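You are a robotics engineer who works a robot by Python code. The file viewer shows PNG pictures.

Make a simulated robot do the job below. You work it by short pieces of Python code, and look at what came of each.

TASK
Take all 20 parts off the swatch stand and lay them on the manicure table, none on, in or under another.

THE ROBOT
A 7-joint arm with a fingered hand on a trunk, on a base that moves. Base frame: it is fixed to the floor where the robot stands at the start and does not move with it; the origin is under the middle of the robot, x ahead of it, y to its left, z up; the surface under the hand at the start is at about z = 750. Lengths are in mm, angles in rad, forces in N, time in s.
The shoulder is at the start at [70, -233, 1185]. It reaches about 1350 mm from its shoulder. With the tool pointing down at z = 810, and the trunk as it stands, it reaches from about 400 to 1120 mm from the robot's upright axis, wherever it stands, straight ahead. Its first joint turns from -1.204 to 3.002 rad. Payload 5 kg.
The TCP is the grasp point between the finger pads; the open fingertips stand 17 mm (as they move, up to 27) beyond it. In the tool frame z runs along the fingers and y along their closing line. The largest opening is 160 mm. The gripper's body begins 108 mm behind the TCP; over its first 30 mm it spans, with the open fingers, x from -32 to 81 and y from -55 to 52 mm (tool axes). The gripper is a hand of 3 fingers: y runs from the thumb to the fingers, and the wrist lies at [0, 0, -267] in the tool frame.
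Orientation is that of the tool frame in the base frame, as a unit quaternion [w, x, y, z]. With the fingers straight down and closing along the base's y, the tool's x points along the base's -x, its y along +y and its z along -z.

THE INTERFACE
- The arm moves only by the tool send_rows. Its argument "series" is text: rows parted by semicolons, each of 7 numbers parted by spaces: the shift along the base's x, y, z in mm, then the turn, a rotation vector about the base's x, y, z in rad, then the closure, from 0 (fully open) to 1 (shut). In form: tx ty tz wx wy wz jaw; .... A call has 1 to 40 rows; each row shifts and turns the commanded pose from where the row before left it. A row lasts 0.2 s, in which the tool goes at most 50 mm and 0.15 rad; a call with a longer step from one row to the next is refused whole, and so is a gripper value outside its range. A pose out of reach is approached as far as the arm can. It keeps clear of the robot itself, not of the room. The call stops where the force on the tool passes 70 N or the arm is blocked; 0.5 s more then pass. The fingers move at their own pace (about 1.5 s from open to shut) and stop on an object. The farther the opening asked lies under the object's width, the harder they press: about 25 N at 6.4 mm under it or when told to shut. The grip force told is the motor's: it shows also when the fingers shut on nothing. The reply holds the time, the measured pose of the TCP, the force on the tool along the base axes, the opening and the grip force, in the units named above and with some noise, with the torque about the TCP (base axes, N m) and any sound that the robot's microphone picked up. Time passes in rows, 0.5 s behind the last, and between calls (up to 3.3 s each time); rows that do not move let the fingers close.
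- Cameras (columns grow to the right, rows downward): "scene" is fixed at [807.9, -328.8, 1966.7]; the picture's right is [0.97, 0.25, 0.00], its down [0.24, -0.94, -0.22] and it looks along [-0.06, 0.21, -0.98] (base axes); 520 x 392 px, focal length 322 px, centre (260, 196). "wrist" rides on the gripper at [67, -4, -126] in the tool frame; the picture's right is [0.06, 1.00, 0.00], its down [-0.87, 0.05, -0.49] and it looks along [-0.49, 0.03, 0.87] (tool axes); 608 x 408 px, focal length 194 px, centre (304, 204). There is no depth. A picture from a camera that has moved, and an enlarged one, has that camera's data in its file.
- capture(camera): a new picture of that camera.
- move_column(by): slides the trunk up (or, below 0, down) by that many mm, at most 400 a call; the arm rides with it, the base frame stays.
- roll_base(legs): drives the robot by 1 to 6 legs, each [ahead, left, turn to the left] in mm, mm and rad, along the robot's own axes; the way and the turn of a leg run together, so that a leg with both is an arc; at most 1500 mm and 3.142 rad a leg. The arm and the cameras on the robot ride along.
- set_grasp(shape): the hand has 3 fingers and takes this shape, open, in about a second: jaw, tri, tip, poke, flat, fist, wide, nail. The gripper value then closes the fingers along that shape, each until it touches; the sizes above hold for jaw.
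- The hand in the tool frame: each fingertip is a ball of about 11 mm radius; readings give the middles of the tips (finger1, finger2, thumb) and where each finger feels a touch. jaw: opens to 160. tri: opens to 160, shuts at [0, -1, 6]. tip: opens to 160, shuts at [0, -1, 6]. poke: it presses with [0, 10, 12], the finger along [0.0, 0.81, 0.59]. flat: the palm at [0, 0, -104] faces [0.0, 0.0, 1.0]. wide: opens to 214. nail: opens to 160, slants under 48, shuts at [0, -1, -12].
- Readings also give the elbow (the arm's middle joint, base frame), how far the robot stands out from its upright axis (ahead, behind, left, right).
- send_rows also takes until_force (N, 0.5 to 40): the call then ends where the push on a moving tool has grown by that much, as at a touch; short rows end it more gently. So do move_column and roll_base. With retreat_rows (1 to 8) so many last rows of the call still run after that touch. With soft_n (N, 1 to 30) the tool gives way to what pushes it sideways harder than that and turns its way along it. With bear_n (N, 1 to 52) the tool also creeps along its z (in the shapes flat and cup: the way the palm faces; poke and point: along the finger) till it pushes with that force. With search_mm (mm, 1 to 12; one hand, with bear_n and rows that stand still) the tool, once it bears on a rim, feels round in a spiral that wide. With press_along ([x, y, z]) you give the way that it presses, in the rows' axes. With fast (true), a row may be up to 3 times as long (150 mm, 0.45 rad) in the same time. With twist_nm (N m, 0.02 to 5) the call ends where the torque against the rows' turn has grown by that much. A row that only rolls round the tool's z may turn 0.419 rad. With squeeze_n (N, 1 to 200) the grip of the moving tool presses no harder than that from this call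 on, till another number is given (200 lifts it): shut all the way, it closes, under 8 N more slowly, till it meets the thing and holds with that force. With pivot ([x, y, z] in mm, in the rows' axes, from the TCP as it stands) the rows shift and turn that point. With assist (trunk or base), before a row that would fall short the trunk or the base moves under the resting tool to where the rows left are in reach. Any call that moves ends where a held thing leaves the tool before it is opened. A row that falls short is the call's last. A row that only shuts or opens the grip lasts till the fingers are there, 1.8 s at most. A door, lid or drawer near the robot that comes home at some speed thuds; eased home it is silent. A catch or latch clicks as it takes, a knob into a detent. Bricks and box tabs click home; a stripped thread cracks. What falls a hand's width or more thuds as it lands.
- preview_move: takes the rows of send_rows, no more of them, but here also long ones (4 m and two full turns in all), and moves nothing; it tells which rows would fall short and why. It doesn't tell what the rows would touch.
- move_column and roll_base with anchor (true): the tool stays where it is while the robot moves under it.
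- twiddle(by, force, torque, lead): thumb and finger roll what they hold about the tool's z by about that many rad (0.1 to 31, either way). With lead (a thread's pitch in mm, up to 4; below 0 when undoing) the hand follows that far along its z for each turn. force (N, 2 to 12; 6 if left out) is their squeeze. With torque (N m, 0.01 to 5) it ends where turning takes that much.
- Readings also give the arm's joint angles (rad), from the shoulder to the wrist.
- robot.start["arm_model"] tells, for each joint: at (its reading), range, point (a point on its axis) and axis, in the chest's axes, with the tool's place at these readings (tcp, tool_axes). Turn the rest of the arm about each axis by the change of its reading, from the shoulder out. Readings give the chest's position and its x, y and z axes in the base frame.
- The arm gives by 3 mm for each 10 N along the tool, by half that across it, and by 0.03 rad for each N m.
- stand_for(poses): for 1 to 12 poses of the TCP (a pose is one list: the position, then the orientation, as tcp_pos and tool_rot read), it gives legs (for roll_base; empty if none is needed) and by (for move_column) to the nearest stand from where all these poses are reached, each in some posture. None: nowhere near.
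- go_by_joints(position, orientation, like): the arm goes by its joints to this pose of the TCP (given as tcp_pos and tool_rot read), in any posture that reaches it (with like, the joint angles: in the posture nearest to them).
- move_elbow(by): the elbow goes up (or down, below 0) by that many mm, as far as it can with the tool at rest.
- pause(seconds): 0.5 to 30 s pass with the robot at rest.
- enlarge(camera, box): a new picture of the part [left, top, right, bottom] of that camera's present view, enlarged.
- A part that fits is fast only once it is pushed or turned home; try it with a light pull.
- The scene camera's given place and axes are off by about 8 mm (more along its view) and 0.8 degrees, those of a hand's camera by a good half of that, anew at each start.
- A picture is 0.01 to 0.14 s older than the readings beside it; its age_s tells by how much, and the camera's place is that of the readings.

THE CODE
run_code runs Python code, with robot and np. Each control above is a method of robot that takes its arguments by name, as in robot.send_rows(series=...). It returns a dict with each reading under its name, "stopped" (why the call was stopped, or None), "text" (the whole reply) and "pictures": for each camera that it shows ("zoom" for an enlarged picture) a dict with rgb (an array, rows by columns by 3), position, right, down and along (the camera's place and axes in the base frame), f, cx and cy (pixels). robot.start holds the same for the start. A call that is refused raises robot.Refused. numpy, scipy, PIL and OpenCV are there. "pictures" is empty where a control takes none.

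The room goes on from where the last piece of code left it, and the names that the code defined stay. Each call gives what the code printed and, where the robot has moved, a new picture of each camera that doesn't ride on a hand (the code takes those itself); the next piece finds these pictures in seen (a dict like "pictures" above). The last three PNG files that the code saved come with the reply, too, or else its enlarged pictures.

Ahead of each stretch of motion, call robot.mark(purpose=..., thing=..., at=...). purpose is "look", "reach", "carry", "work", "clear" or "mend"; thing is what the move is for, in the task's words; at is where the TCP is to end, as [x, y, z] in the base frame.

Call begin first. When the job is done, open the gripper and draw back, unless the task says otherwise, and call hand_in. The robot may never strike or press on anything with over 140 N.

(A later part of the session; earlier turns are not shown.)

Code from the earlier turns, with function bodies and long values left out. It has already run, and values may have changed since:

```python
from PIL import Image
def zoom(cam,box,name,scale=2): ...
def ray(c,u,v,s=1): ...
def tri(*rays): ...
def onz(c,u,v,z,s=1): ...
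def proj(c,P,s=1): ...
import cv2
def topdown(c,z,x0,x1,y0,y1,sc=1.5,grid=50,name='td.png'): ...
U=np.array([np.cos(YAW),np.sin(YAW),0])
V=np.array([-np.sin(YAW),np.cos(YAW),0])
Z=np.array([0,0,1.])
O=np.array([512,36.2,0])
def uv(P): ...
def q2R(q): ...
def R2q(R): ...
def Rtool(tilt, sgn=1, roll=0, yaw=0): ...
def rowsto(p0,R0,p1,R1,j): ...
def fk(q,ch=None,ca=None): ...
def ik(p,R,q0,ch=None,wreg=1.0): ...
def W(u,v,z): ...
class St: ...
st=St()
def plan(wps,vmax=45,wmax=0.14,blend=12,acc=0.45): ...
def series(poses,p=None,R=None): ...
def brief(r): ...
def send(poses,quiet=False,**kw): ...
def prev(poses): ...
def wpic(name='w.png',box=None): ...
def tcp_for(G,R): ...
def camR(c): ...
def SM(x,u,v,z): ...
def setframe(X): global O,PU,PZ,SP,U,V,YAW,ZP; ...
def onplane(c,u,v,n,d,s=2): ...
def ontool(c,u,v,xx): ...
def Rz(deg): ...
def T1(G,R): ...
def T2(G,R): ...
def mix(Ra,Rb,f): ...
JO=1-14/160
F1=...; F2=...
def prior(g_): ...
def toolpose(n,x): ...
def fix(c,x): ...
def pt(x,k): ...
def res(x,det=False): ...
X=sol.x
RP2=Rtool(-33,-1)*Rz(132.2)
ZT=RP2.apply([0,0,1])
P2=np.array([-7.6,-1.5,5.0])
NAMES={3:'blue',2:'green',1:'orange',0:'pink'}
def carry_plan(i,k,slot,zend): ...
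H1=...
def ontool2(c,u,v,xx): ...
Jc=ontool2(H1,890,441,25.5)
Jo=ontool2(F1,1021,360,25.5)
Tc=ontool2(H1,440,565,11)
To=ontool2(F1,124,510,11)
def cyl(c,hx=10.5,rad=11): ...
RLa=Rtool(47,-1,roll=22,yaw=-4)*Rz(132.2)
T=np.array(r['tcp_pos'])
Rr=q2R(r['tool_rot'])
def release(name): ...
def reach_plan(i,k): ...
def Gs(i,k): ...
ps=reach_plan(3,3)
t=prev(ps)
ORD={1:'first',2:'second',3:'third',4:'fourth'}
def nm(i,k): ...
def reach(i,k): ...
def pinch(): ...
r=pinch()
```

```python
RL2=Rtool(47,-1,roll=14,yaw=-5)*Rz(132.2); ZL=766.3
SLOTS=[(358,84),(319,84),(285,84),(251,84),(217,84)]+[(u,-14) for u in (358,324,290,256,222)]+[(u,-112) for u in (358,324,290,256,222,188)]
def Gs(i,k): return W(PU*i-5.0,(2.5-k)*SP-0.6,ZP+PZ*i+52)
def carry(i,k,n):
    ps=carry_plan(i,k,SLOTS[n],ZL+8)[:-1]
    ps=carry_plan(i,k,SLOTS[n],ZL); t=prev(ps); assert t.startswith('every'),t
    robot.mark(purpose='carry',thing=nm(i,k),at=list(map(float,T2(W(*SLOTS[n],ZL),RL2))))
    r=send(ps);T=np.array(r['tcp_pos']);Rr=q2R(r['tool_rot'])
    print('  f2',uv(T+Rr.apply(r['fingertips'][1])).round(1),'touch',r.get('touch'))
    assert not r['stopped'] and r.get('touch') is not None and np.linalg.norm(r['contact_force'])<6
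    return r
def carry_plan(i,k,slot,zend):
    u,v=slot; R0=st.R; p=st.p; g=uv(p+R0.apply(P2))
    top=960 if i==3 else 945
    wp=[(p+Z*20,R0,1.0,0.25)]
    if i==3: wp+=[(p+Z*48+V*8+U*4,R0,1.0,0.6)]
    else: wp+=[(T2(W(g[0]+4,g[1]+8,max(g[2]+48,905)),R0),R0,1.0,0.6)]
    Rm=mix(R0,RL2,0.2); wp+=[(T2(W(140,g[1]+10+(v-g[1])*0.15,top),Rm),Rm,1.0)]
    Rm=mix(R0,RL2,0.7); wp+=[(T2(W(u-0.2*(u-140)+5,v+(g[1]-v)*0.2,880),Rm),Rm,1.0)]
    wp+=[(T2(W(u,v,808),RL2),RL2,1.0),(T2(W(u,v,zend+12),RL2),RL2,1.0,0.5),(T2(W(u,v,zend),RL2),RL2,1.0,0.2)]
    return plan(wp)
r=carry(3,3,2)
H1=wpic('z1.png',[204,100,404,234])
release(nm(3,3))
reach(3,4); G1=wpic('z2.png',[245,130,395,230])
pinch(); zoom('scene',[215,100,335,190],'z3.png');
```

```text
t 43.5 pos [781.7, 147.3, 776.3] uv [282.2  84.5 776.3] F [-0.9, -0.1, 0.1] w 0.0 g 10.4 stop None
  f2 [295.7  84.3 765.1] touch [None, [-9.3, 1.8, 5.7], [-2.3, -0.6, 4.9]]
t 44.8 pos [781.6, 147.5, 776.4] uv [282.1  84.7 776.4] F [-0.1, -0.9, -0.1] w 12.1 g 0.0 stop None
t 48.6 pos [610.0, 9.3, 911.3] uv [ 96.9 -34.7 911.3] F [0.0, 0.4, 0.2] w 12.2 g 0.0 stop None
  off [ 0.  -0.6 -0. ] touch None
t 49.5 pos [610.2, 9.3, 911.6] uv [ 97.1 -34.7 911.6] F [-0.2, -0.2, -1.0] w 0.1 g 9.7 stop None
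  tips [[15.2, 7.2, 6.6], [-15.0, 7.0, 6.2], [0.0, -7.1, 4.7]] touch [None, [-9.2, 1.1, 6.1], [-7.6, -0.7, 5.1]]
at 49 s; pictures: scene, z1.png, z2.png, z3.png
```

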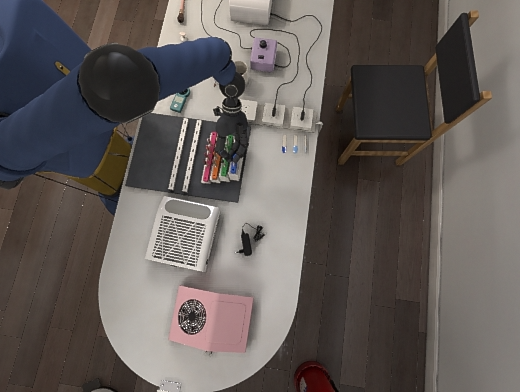

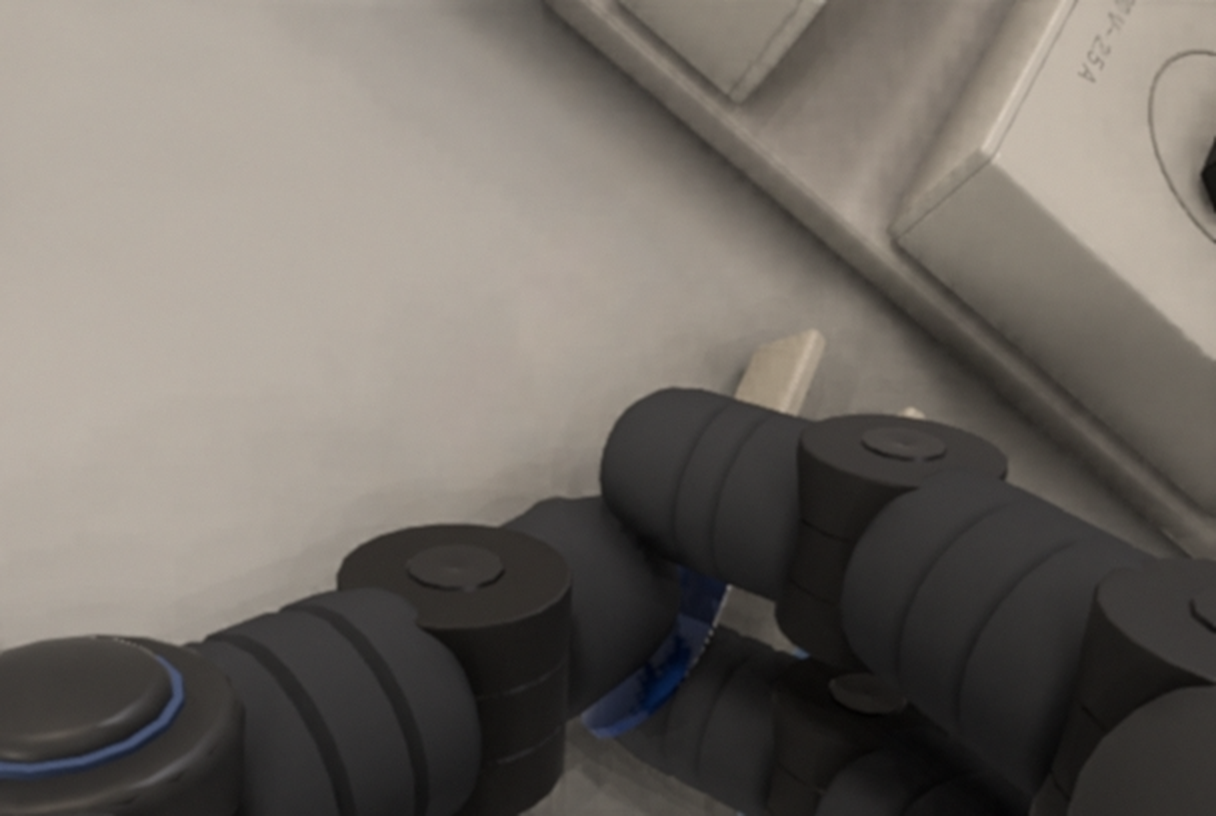

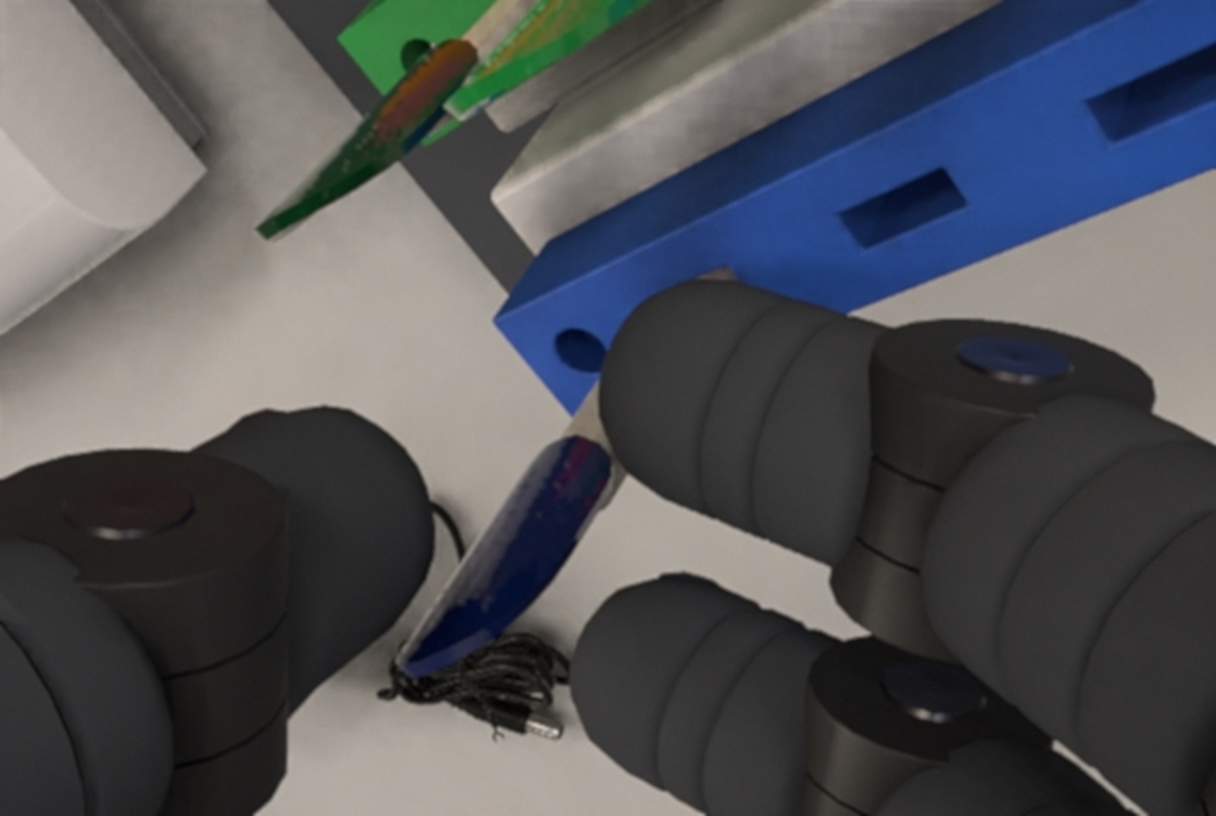

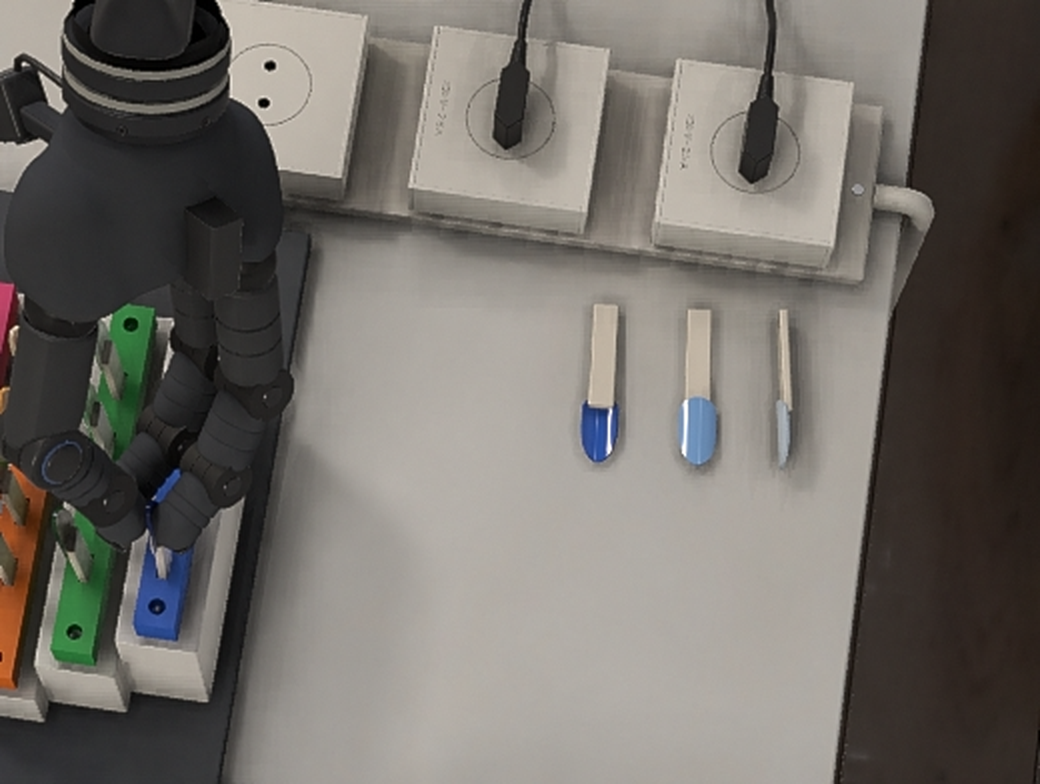

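```python
def tduv(c,u0,u1,v0,v1,z=753,sc=2.0,grid=50,name='td.png'):
    c=fix(c,X)
    us=np.arange(u0,u1,1/sc); vs=np.arange(v1,v0,-1/sc)
    A,B=np.meshgrid(us,vs); P=O+A[...,None]*U+B[...,None]*V+z*Z-c['position']
    wv=P@c['along']; a=(P@c['right'])/wv*c['f']+c['cx']-0.5; b=(P@c['down'])/wv*c['f']+c['cy']-0.5
    im=np.ascontiguousarray(cv2.remap(c['rgb'],a.astype('f4'),b.astype('f4'),cv2.INTER_CUBIC)); ov=im.copy()
    if grid:
        for x in range(int(np.ceil(u0/grid))*grid,int(u1),grid):
            u=int((x-u0)*sc); cv2.line(ov,(u,0),(u,im.shape[0]),(0,200,255),1); cv2.putText(im,str(x),(u+2,12),0,0.45,(255,255,0),1)
        for y in range(int(np.ceil(v0/grid))*grid,int(v1),grid):
            v=int((v1-y)*sc); cv2.line(ov,(0,v),(im.shape[1],v),(0,200,255),1); cv2.putText(im,str(y),(2,v-2),0,0.45,(255,255,0),1)
    im=cv2.addWeighted(im,0.7,ov,0.3,0)
    if name: Image.fromarray(im).save(name)
    return im
def sz(box): return robot.enlarge(camera='scene',box=box)['pictures']['zoom']
tduv(sz([130,110,430,336]),-50,450,-620,200,sc=1.3,name='td.png')
tduv(sz([225,115,345,205]),120,430,-100,190,sc=3.2,name='td2.png');
```

```text
at 49 s; pictures: td.png, td2.png
```

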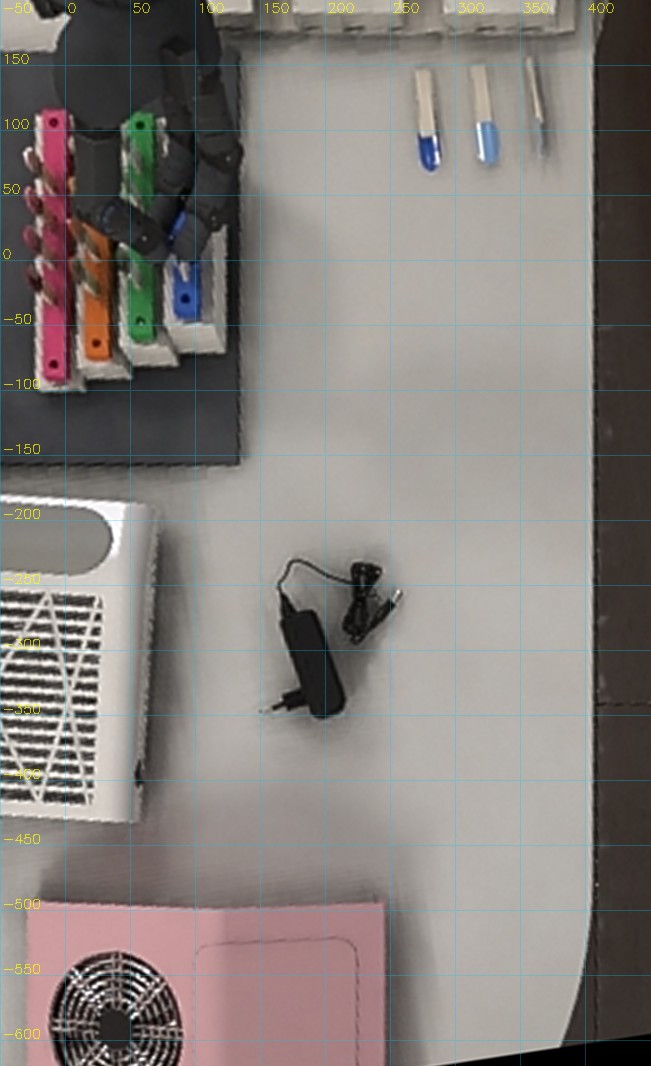

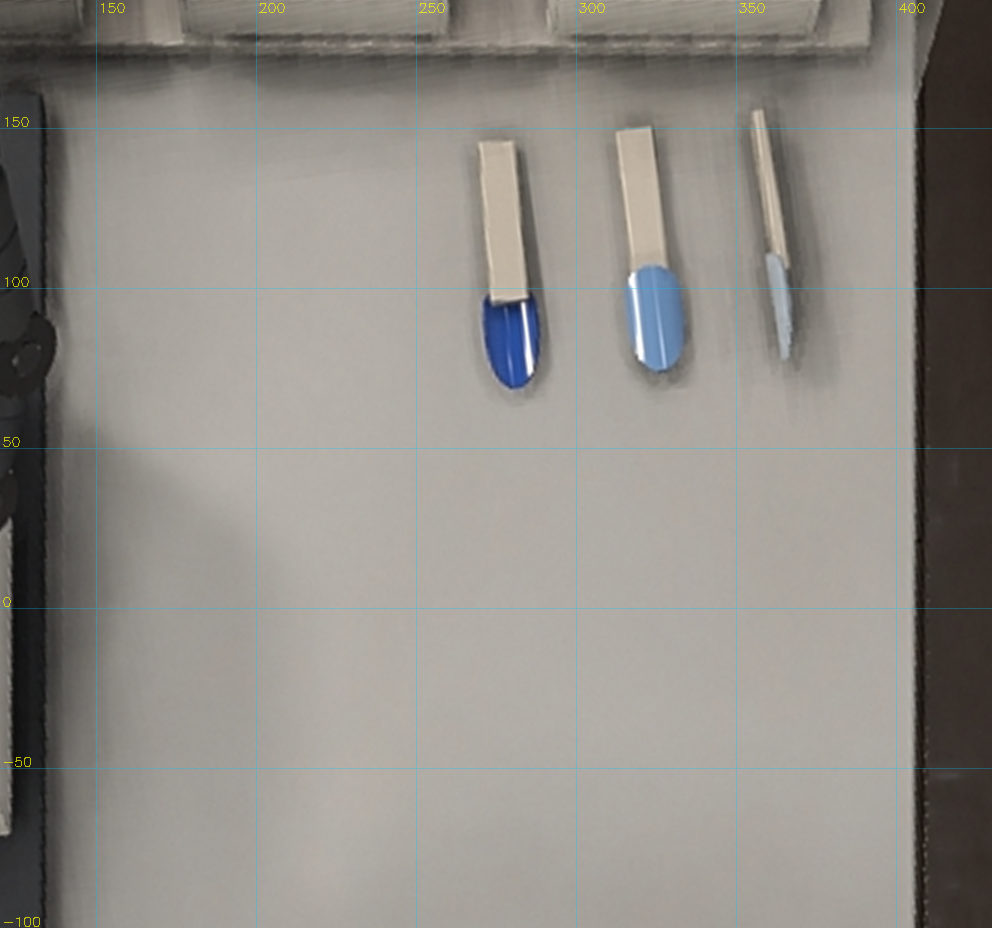

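```python
RL2=Rtool(47,-1,roll=14,yaw=-7)*Rz(132.2); ZL=765.3
SLOTS=[(358,84),(319,84),(285,84),(241,84),(198,84)]+[(u,-9) for u in (362,317,272,227)]+[(u,-102) for u in (362,319,276,233,190)]+[(362,-195),(317,-195)]
r=carry(3,4,3); release(nm(3,4))
ps=reach_plan(2,1)
for p_,R_,j_ in ps[-9:]: print(uv(p_+R_.apply(P2)),np.degrees((R_*RP2.inv()).magnitude()).round(1))
reach(2,1); G1=wpic('z2.png',[245,130,395,230])
pinch(); zoom('scene',[215,100,335,190],'z3.png');
```

```text
t 53.6 pos [739.0, 141.4, 773.7] uv [239.1  83.1 773.7] F [0.4, -0.4, 1.4] w 0.1 g 10.3 stop None
  f2 [251.5  82.3 761.8] touch [None, [-10.3, 2.1, 7.4], [-3.0, 0.4, 4.8]]
t 55.1 pos [738.6, 141.5, 773.7] uv [238.7  83.2 773.7] F [0.6, 0.6, 0.7] w 14.1 g 0.1 stop None
[164.38  79.22 941.73] 32.4
[141.99  78.05 943.8 ] 24.2
[118.14  76.74 942.8 ] 16.2
[ 94.31  75.56 941.79] 8.2
[ 73.78  72.28 937.23] 1.5
[ 66.74  61.35 920.5 ] 0.0
[ 65.98  51.78 905.75] 0.0
[ 65.98  43.82 893.5 ] 0.0
[ 65.98  40.8  888.86] 0.0
t 59.5 pos [566.3, 86.9, 889.2] uv [ 61.6  47.1 889.2] F [-0.6, 0.9, 0.1] w 14.3 g 0.1 stop None
  off [ 0.3 -1.7 -0.5] touch None
t 60.6 pos [566.2, 87.0, 889.2] uv [ 61.5  47.2 889.2] F [0.6, 1.1, 0.4] w 0.0 g 10.1 stop None
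  tips [[15.3, 7.4, 5.3], [-15.6, 7.6, 5.6], [-0.2, -8.9, 4.0]] touch [None, [-10.1, 0.1, 7.0], [-3.8, -0.3, 4.0]]
at 61 s; pictures: scene, z2.png, z3.png
```

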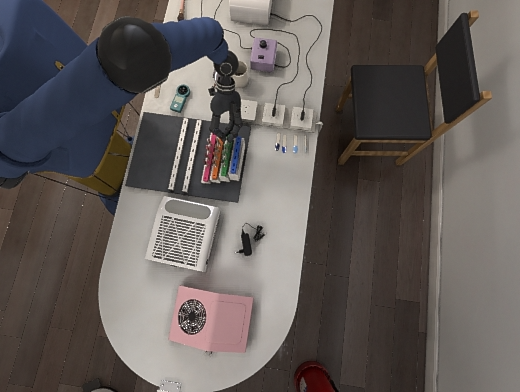

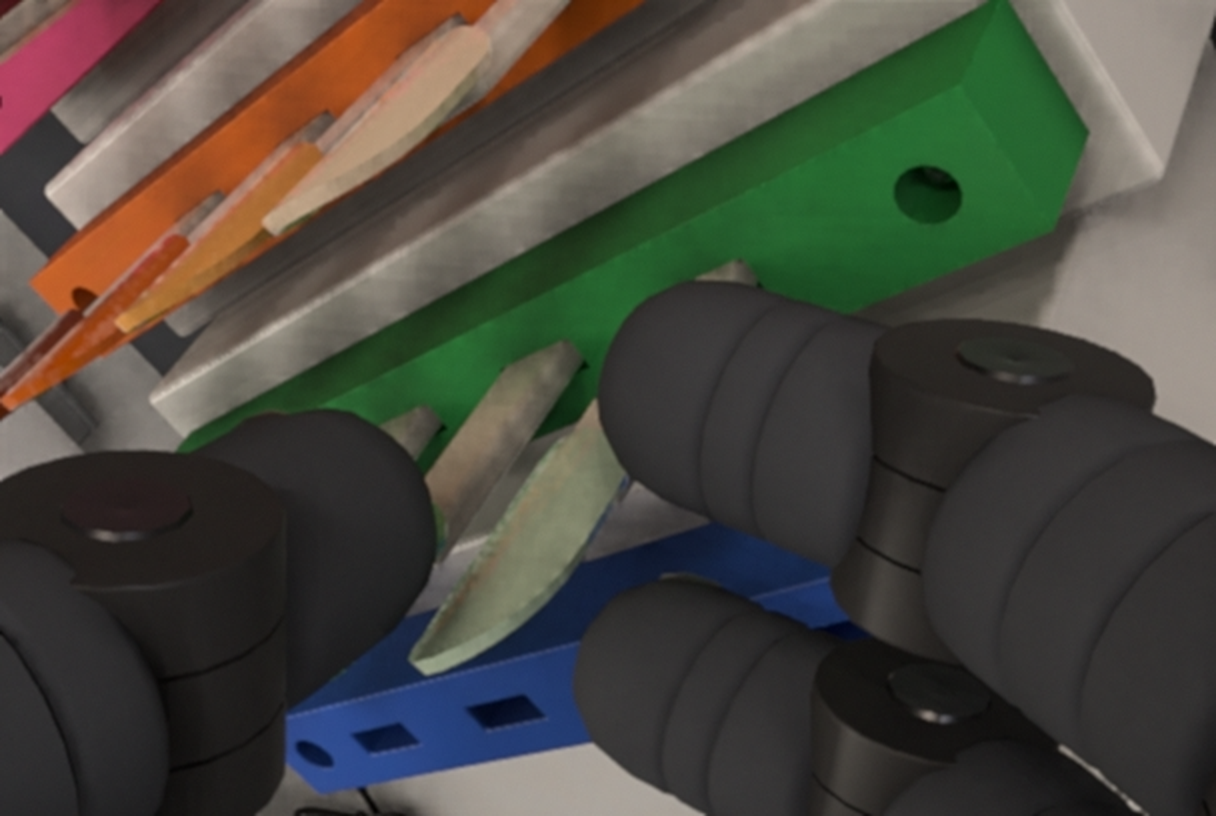

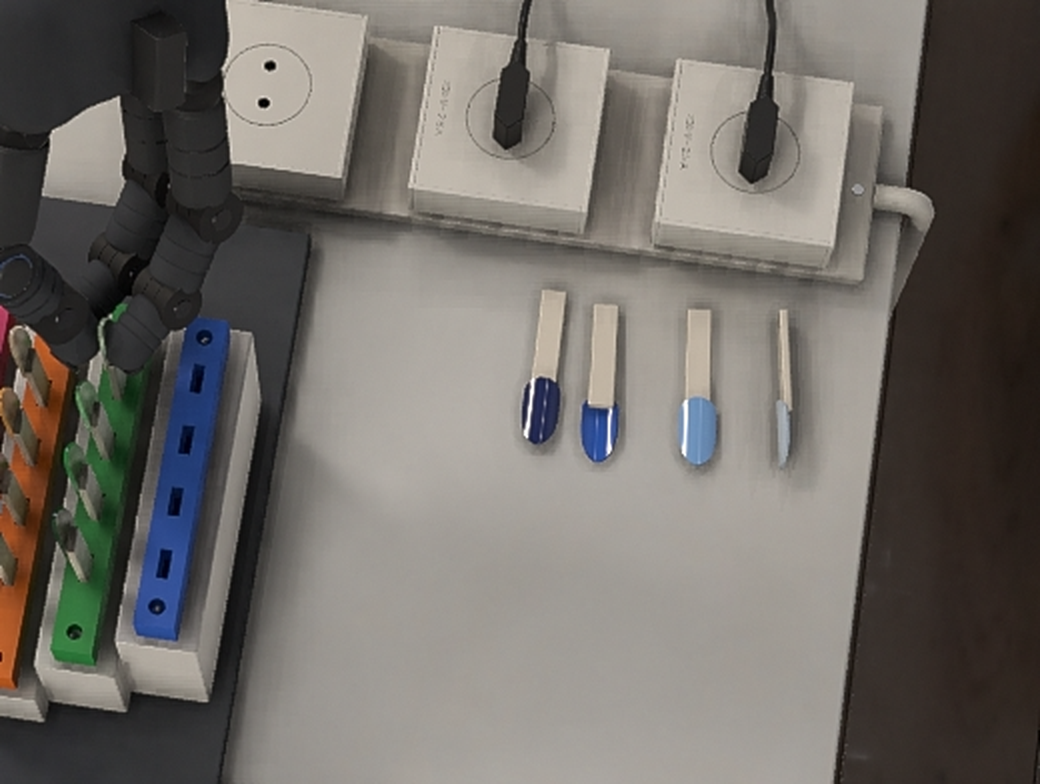

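```python
ZL=766.5; SLOTS[4]=(207,84)
def carry_plan(i,k,slot,zend):
    u,v=slot; R0=st.R; p=st.p; g=uv(p+R0.apply(P2))
    wp=[(p+Z*20,R0,1.0,0.25),(T2(W(g[0]+4,g[1]+8,max(g[2]+50,908)),R0),R0,1.0,0.6)]
    Rm=mix(R0,RL2,0.2 if i==2 else 0.27); wp+=[(T2(W(140,g[1]+10+(v-g[1])*0.2,950),Rm),Rm,1.0)]
    Rm=mix(R0,RL2,0.7); wp+=[(T2(W(u-0.2*(u-140)+8,v+(g[1]-v)*0.2,880),Rm),Rm,1.0)]
    wp+=[(T2(W(u,v,808),RL2),RL2,1.0),(T2(W(u,v,zend+12),RL2),RL2,1.0,0.5),(T2(W(u,v,zend),RL2),RL2,1.0,0.2)]
    return plan(wp)
def held(r):
    t=r.get('touch'); return t is not None and t[1] is not None and t[2] is not None
def cycle(i,k,n,nxt):
    carry(i,k,n); release(nm(i,k))
    if nxt:
        reach(*nxt); c=wpic('z2.png',[245,130,395,230]); r=pinch(); assert held(r)
cycle(2,1,4,(2,2))
cycle(2,2,5,(2,3))
tduv(sz([225,115,345,235]),120,430,-240,190,sc=2.2,name='td2.png');
```

```text
t 65.2 pos [704.4, 137.8, 775.5] uv [204.3  83.2 775.5] F [-0.7, 0.3, -0.5] w 0.0 g 9.7 stop None
  f2 [216.8  81.9 763.3] touch [None, [-8.9, 0.7, 5.5], [-1.3, -0.7, 3.8]]
t 66.6 pos [704.4, 137.8, 775.6] uv [204.3  83.2 775.6] F [-0.6, 0.0, -0.2] w 14.3 g 0.0 stop None
t 70.6 pos [570.9, 60.0, 890.4] uv [ 63.3  19.9 890.4] F [0.3, -0.4, 0.1] w 14.4 g 0.1 stop None
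  off [ 2.  -1.3  0.7] touch None
t 71.7 pos [571.1, 60.2, 890.6] uv [ 63.6  20.  890.6] F [-0.9, 0.8, 0.3] w 0.0 g 10.2 stop None
  tips [[15.3, 7.1, 5.1], [-15.1, 9.5, 5.7], [0.3, -6.9, 4.5]] touch [None, [-9.3, 2.3, 5.1], [-2.2, 0.2, 3.9]]
t 75.8 pos [868.1, 61.8, 774.9] uv [359.1  -9.7 774.9] F [-0.4, -0.1, -0.1] w 0.0 g 10.1 stop None
  f2 [372.1 -11.  765.2] touch [None, [-9.5, 2.4, 4.2], [-1.1, 0.7, 3.2]]
t 77.1 pos [868.1, 62.0, 774.5] uv [359.1  -9.5 774.5] F [0.9, 1.0, 0.9] w 13.2 g 0.1 stop None
t 80.9 pos [572.8, 32.5, 890.0] uv [ 62.3  -7.7 890. ] F [-0.5, 0.5, -0.9] w 13.9 g 0.0 stop None
  off [ 1.  -1.2  0.3] touch None
t 82.0 pos [572.9, 32.7, 890.3] uv [ 62.5  -7.5 890.3] F [1.0, 0.3, 1.2] w 0.3 g 10.3 stop None
  tips [[14.4, 8.7, 6.3], [-15.1, 6.9, 5.7], [0.7, -6.9, 3.7]] touch [None, [-9.8, 1.6, 5.3], [-5.0, -0.2, 5.1]]
at 82 s; pictures: scene, z2.png, td2.png
```

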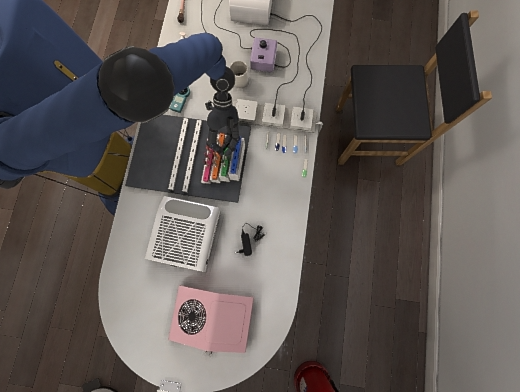

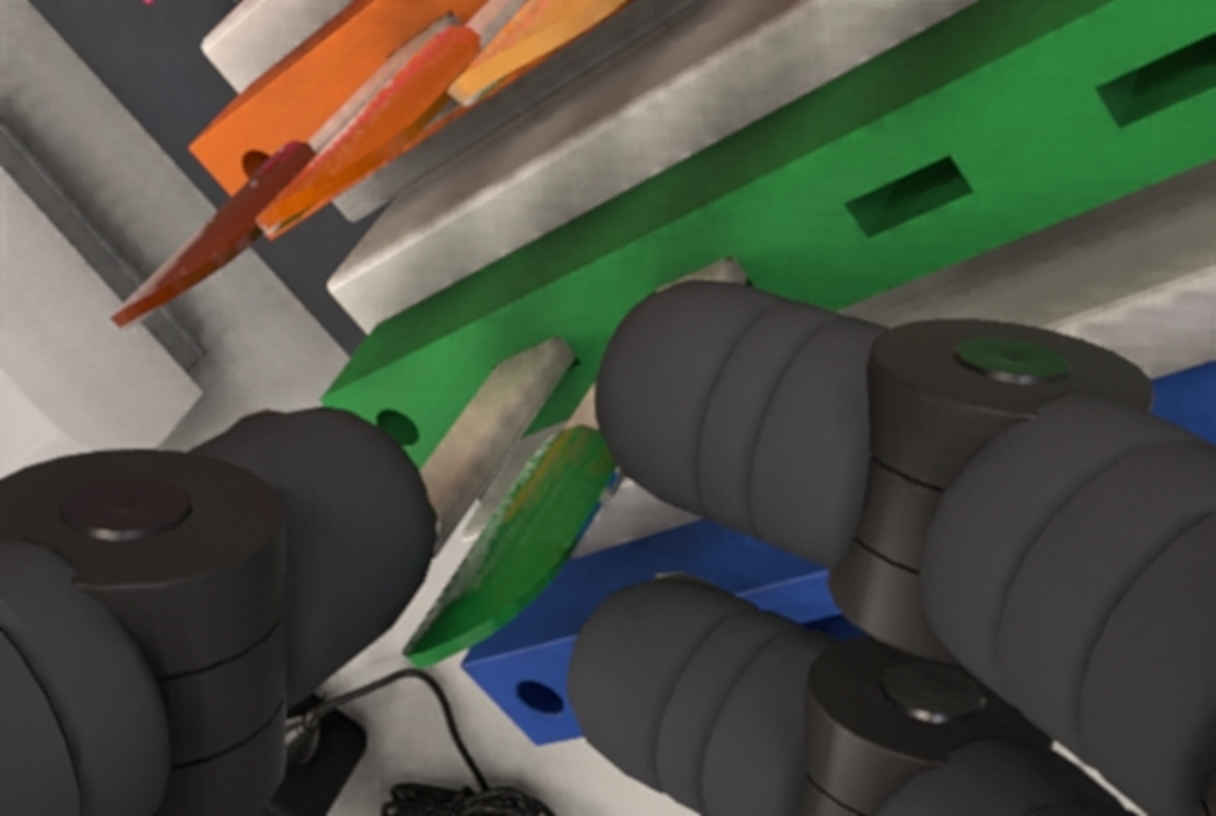

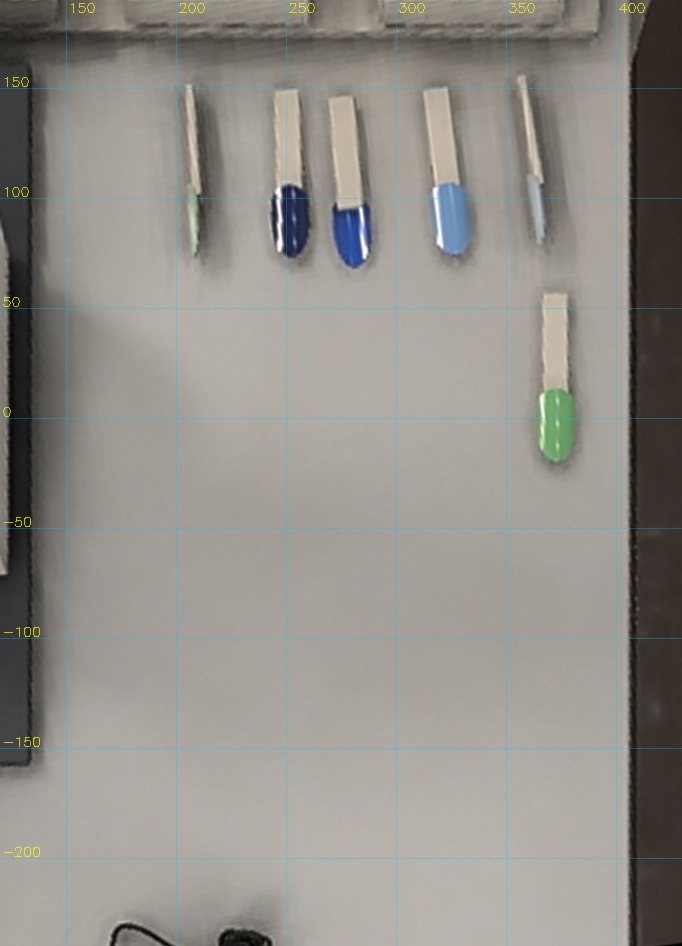

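```python
SLOTS[6:9]=[(322,-9),(277,-9),(232,-9)]
cycle(2,3,6,(2,4))
cycle(2,4,7,(1,1))
tduv(sz([225,115,345,235]),120,430,-240,190,sc=2.2,name='td2.png');
```

```text
t 86.1 pos [828.8, 56.9, 775.1] uv [319.5 -10.4 775.1] F [-0.5, 0.3, 0.1] w 0.3 g 10.0 stop None
  f2 [332.3 -10.8 763.1] touch [None, [-8.7, 0.7, 5.0], [-2.6, 0.4, 4.7]]
t 87.4 pos [829.3, 56.8, 775.2] uv [320.  -10.5 775.2] F [0.5, -0.3, 0.6] w 13.7 g 0.1 stop None
t 91.2 pos [576.7, 5.2, 890.4] uv [ 63.3 -35.3 890.4] F [0.3, -0.5, -0.2] w 13.7 g 0.1 stop None
  off [ 2.  -1.2  0.7] touch None
t 92.3 pos [576.9, 5.4, 890.6] uv [ 63.6 -35.1 890.6] F [-0.3, 1.1, 0.2] w 0.1 g 9.9 stop None
  tips [[14.6, 6.8, 5.2], [-15.3, 7.4, 5.8], [0.7, -6.7, 3.4]] touch [None, [-9.8, 0.5, 7.0], [-2.5, -0.5, 4.9]]
t 96.4 pos [784.9, 53.3, 775.2] uv [275.4  -9.3 775.2] F [0.4, -0.8, 0.7] w 0.1 g 10.1 stop None
  f2 [289.2 -10.1 764.4] touch [None, [-8.6, 1.4, 4.6], [-2.0, -0.3, 4.4]]
t 97.7 pos [785.0, 53.3, 775.1] uv [275.5  -9.4 775.1] F [0.7, 0.7, -0.2] w 13.6 g 0.1 stop None
t 102.5 pos [531.3, 83.6, 868.6] uv [ 26.5  47.5 868.6] F [0.0, 0.3, -1.3] w 15.0 g 0.0 stop None
  off [ 0.6 -1.2  0.6] touch None
t 103.6 pos [531.2, 83.3, 868.6] uv [ 26.3  47.2 868.6] F [-0.5, 0.4, -0.3] w 0.0 g 9.5 stop None
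  tips [[14.9, 6.5, 6.3], [-15.2, 8.6, 5.8], [0.2, -8.1, 5.0]] touch [None, [-8.8, 1.6, 6.3], [-1.6, -0.1, 5.0]]
at 104 s; pictures: scene, z2.png, td2.png
```

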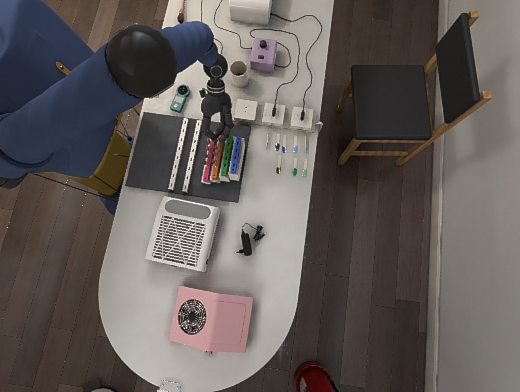

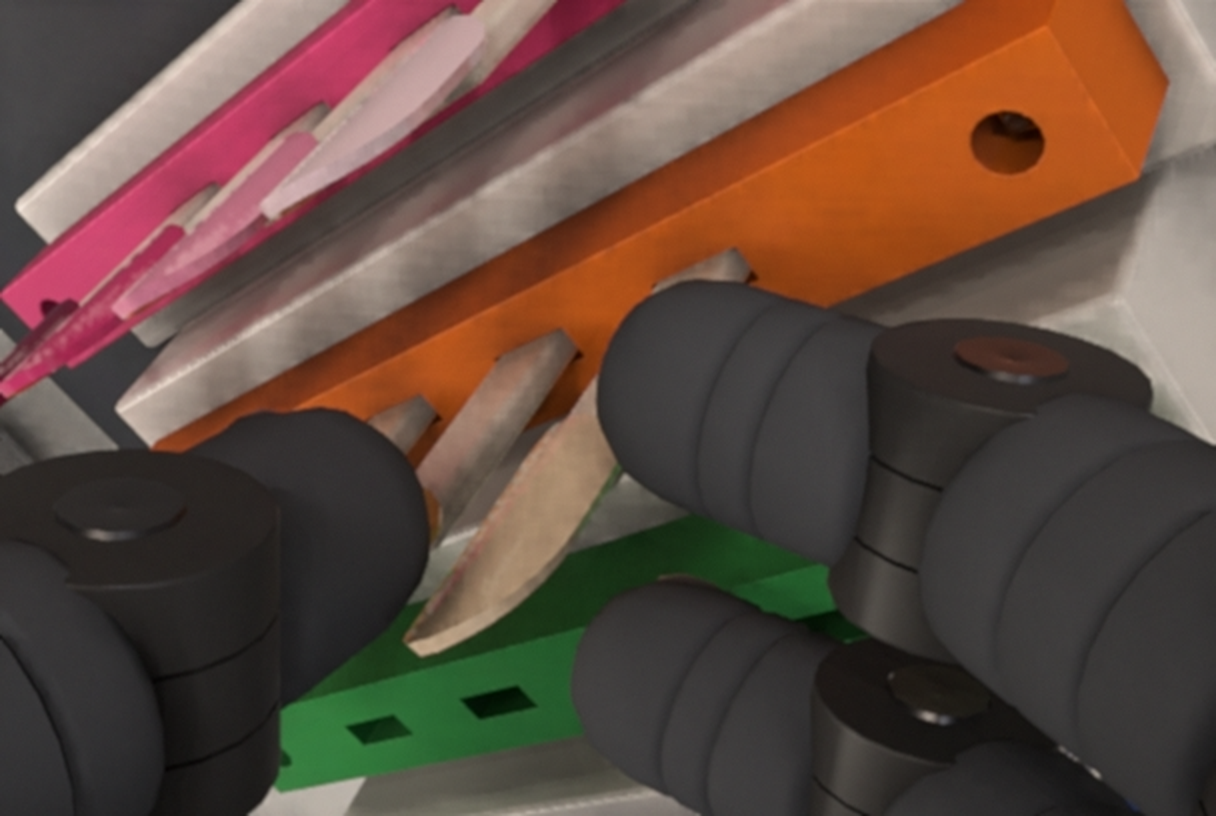

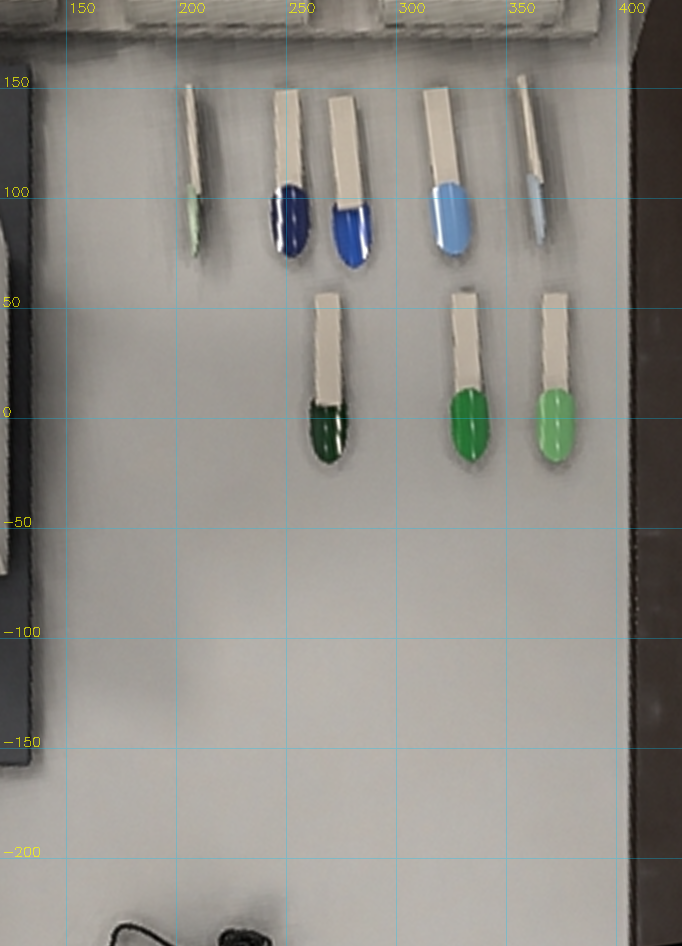

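```python
SLOTS[8]=(224,-9); SLOTS[9]=(360,-102)
cycle(1,1,8,(1,2))
cycle(1,2,9,(1,3))
tduv(sz([225,115,345,235]),120,430,-240,190,sc=2.2,name='td2.png');
```

```text
t 107.7 pos [732.3, 46.6, 776.7] uv [222.4 -10.5 776.7] F [-0.3, -0.8, -0.5] w 0.0 g 10.0 stop None
  f2 [236.  -11.8 765.8] touch [None, [-8.7, 1.5, 4.4], [-0.6, 0.7, 5.5]]
t 109.1 pos [732.3, 46.7, 776.5] uv [222.4 -10.4 776.5] F [-0.4, 0.0, 0.4] w 13.7 g 0.0 stop None
t 113.0 pos [535.4, 55.0, 868.2] uv [ 27.5  18.6 868.2] F [-0.4, -0.6, -0.2] w 13.3 g 0.0 stop None
  off [ 1.7 -2.5  0.2] touch None
t 114.1 pos [535.5, 55.3, 868.5] uv [ 27.6  18.9 868.5] F [-0.1, -1.0, 0.9] w 0.2 g 10.4 stop None
  tips [[14.6, 6.2, 5.0], [-14.5, 8.2, 6.4], [0.2, -6.2, 4.3]] touch [None, [-10.6, 0.5, 7.1], [-1.9, 0.9, 4.8]]
t 118.2 pos [877.8, -32.2, 774.8] uv [ 358.8 -104.2  774.8] F [-0.1, 0.4, 0.8] w 0.2 g 10.1 stop None
  f2 [ 372.6 -104.9  763.7] touch [None, [-9.2, 1.8, 5.0], [-1.5, 0.0, 4.7]]
t 119.6 pos [877.9, -32.2, 774.8] uv [ 358.9 -104.2  774.8] F [0.6, -1.2, 0.0] w 15.1 g 0.0 stop None
t 123.6 pos [537.3, 27.1, 868.4] uv [ 26.5  -9.3 868.4] F [-0.1, 0.3, -0.6] w 15.3 g 0.0 stop None
  off [ 0.6 -2.9  0.4] touch None
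t 124.7 pos [537.6, 27.1, 868.7] uv [ 26.8  -9.4 868.7] F [-0.9, 0.2, 0.5] w 0.0 g 9.4 stop None
  tips [[15.2, 5.8, 4.9], [-15.0, 8.4, 5.6], [-0.7, -9.2, 3.9]] touch [None, [-9.9, 0.3, 6.1], [-3.0, -0.5, 3.0]]
at 125 s; pictures: scene, z2.png, td2.png
```

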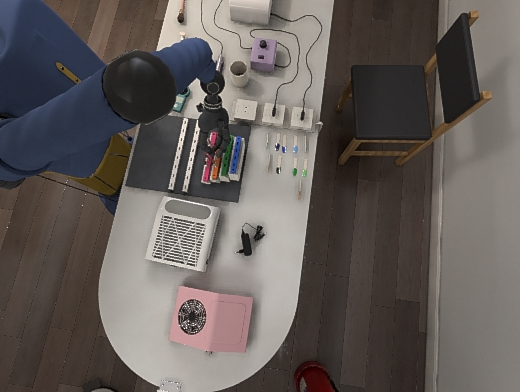

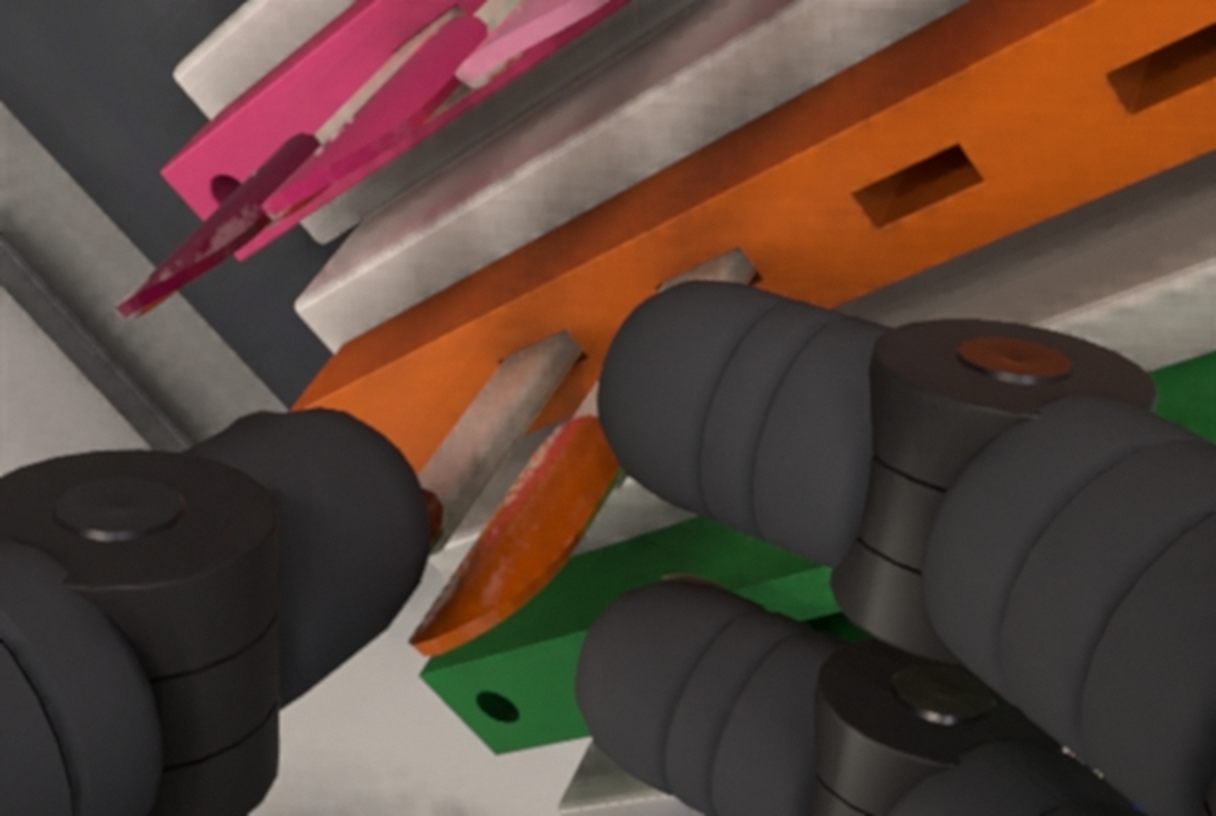

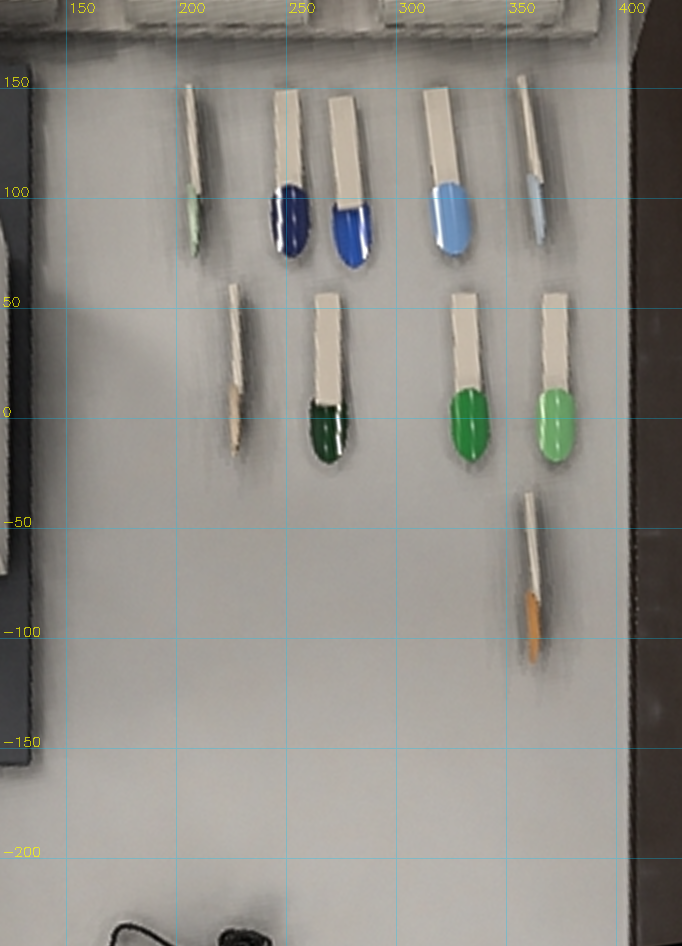

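```python
SLOTS[10]=(315,-102); SLOTS[11]=(270,-102)
def Gs(i,k): return W(PU*i-5.5,(2.5-k)*SP+0.2,ZP+PZ*i+51)
cycle(1,3,10,(1,4))
cycle(1,4,11,(0,1))
tduv(sz([225,115,345,235]),120,430,-240,190,sc=2.2,name='td2.png');
```

```text
t 129.2 pos [832.3, -36.0, 776.6] uv [ 313.2 -103.1  776.6] F [0.5, -0.4, -0.4] w 0.0 g 9.7 stop None
  f2 [ 325.  -105.   765.8] touch [None, [-9.6, 1.2, 4.6], [-0.5, -0.3, 4.1]]
t 130.4 pos [832.3, -36.1, 776.6] uv [ 313.2 -103.2  776.6] F [0.2, 0.5, -0.6] w 13.0 g 0.1 stop None
t 134.3 pos [539.9, 1.9, 866.9] uv [ 26.4 -34.7 866.9] F [0.0, 0.3, 0.8] w 13.0 g 0.0 stop None
  off [ 1.  -1.4 -0.1] touch None
t 135.4 pos [539.9, 0.1, 868.5] uv [ 26.2 -36.4 868.5] F [0.8, -0.1, 0.0] w 0.0 g 9.4 stop None
  tips [[15.0, 5.4, 5.1], [-15.0, 7.0, 6.5], [0.1, -7.4, 3.9]] touch [None, [-9.7, -0.3, 5.9], [-2.6, 0.7, 3.7]]
t 139.4 pos [787.9, -41.7, 775.5] uv [ 268.4 -104.1  775.5] F [-0.5, 0.0, 1.3] w 0.0 g 10.1 stop None
  f2 [ 281.7 -105.5  763.6] touch [None, [-8.7, 1.1, 4.8], [-2.0, -0.1, 5.3]]
t 140.8 pos [787.9, -41.4, 775.7] uv [ 268.5 -103.8  775.7] F [0.0, 0.6, -0.3] w 13.4 g 0.1 stop None
t 145.5 pos [495.3, 78.6, 847.1] uv [ -9.9  46.3 847.1] F [-0.3, -0.1, -0.1] w 13.3 g 0.2 stop None
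  off [ 0.2 -3.2  1.7] touch None
t 146.6 pos [495.2, 78.7, 847.0] uv [-10.   46.4 847. ] F [0.2, -0.7, -0.4] w 0.0 g 9.9 stop None
  tips [[15.2, 7.3, 6.0], [-15.3, 9.1, 6.1], [-0.7, -6.5, 4.7]] touch [None, [-10.6, 2.5, 7.0], [-1.8, -0.2, 4.8]]
at 147 s; pictures: scene, z2.png, td2.png
```

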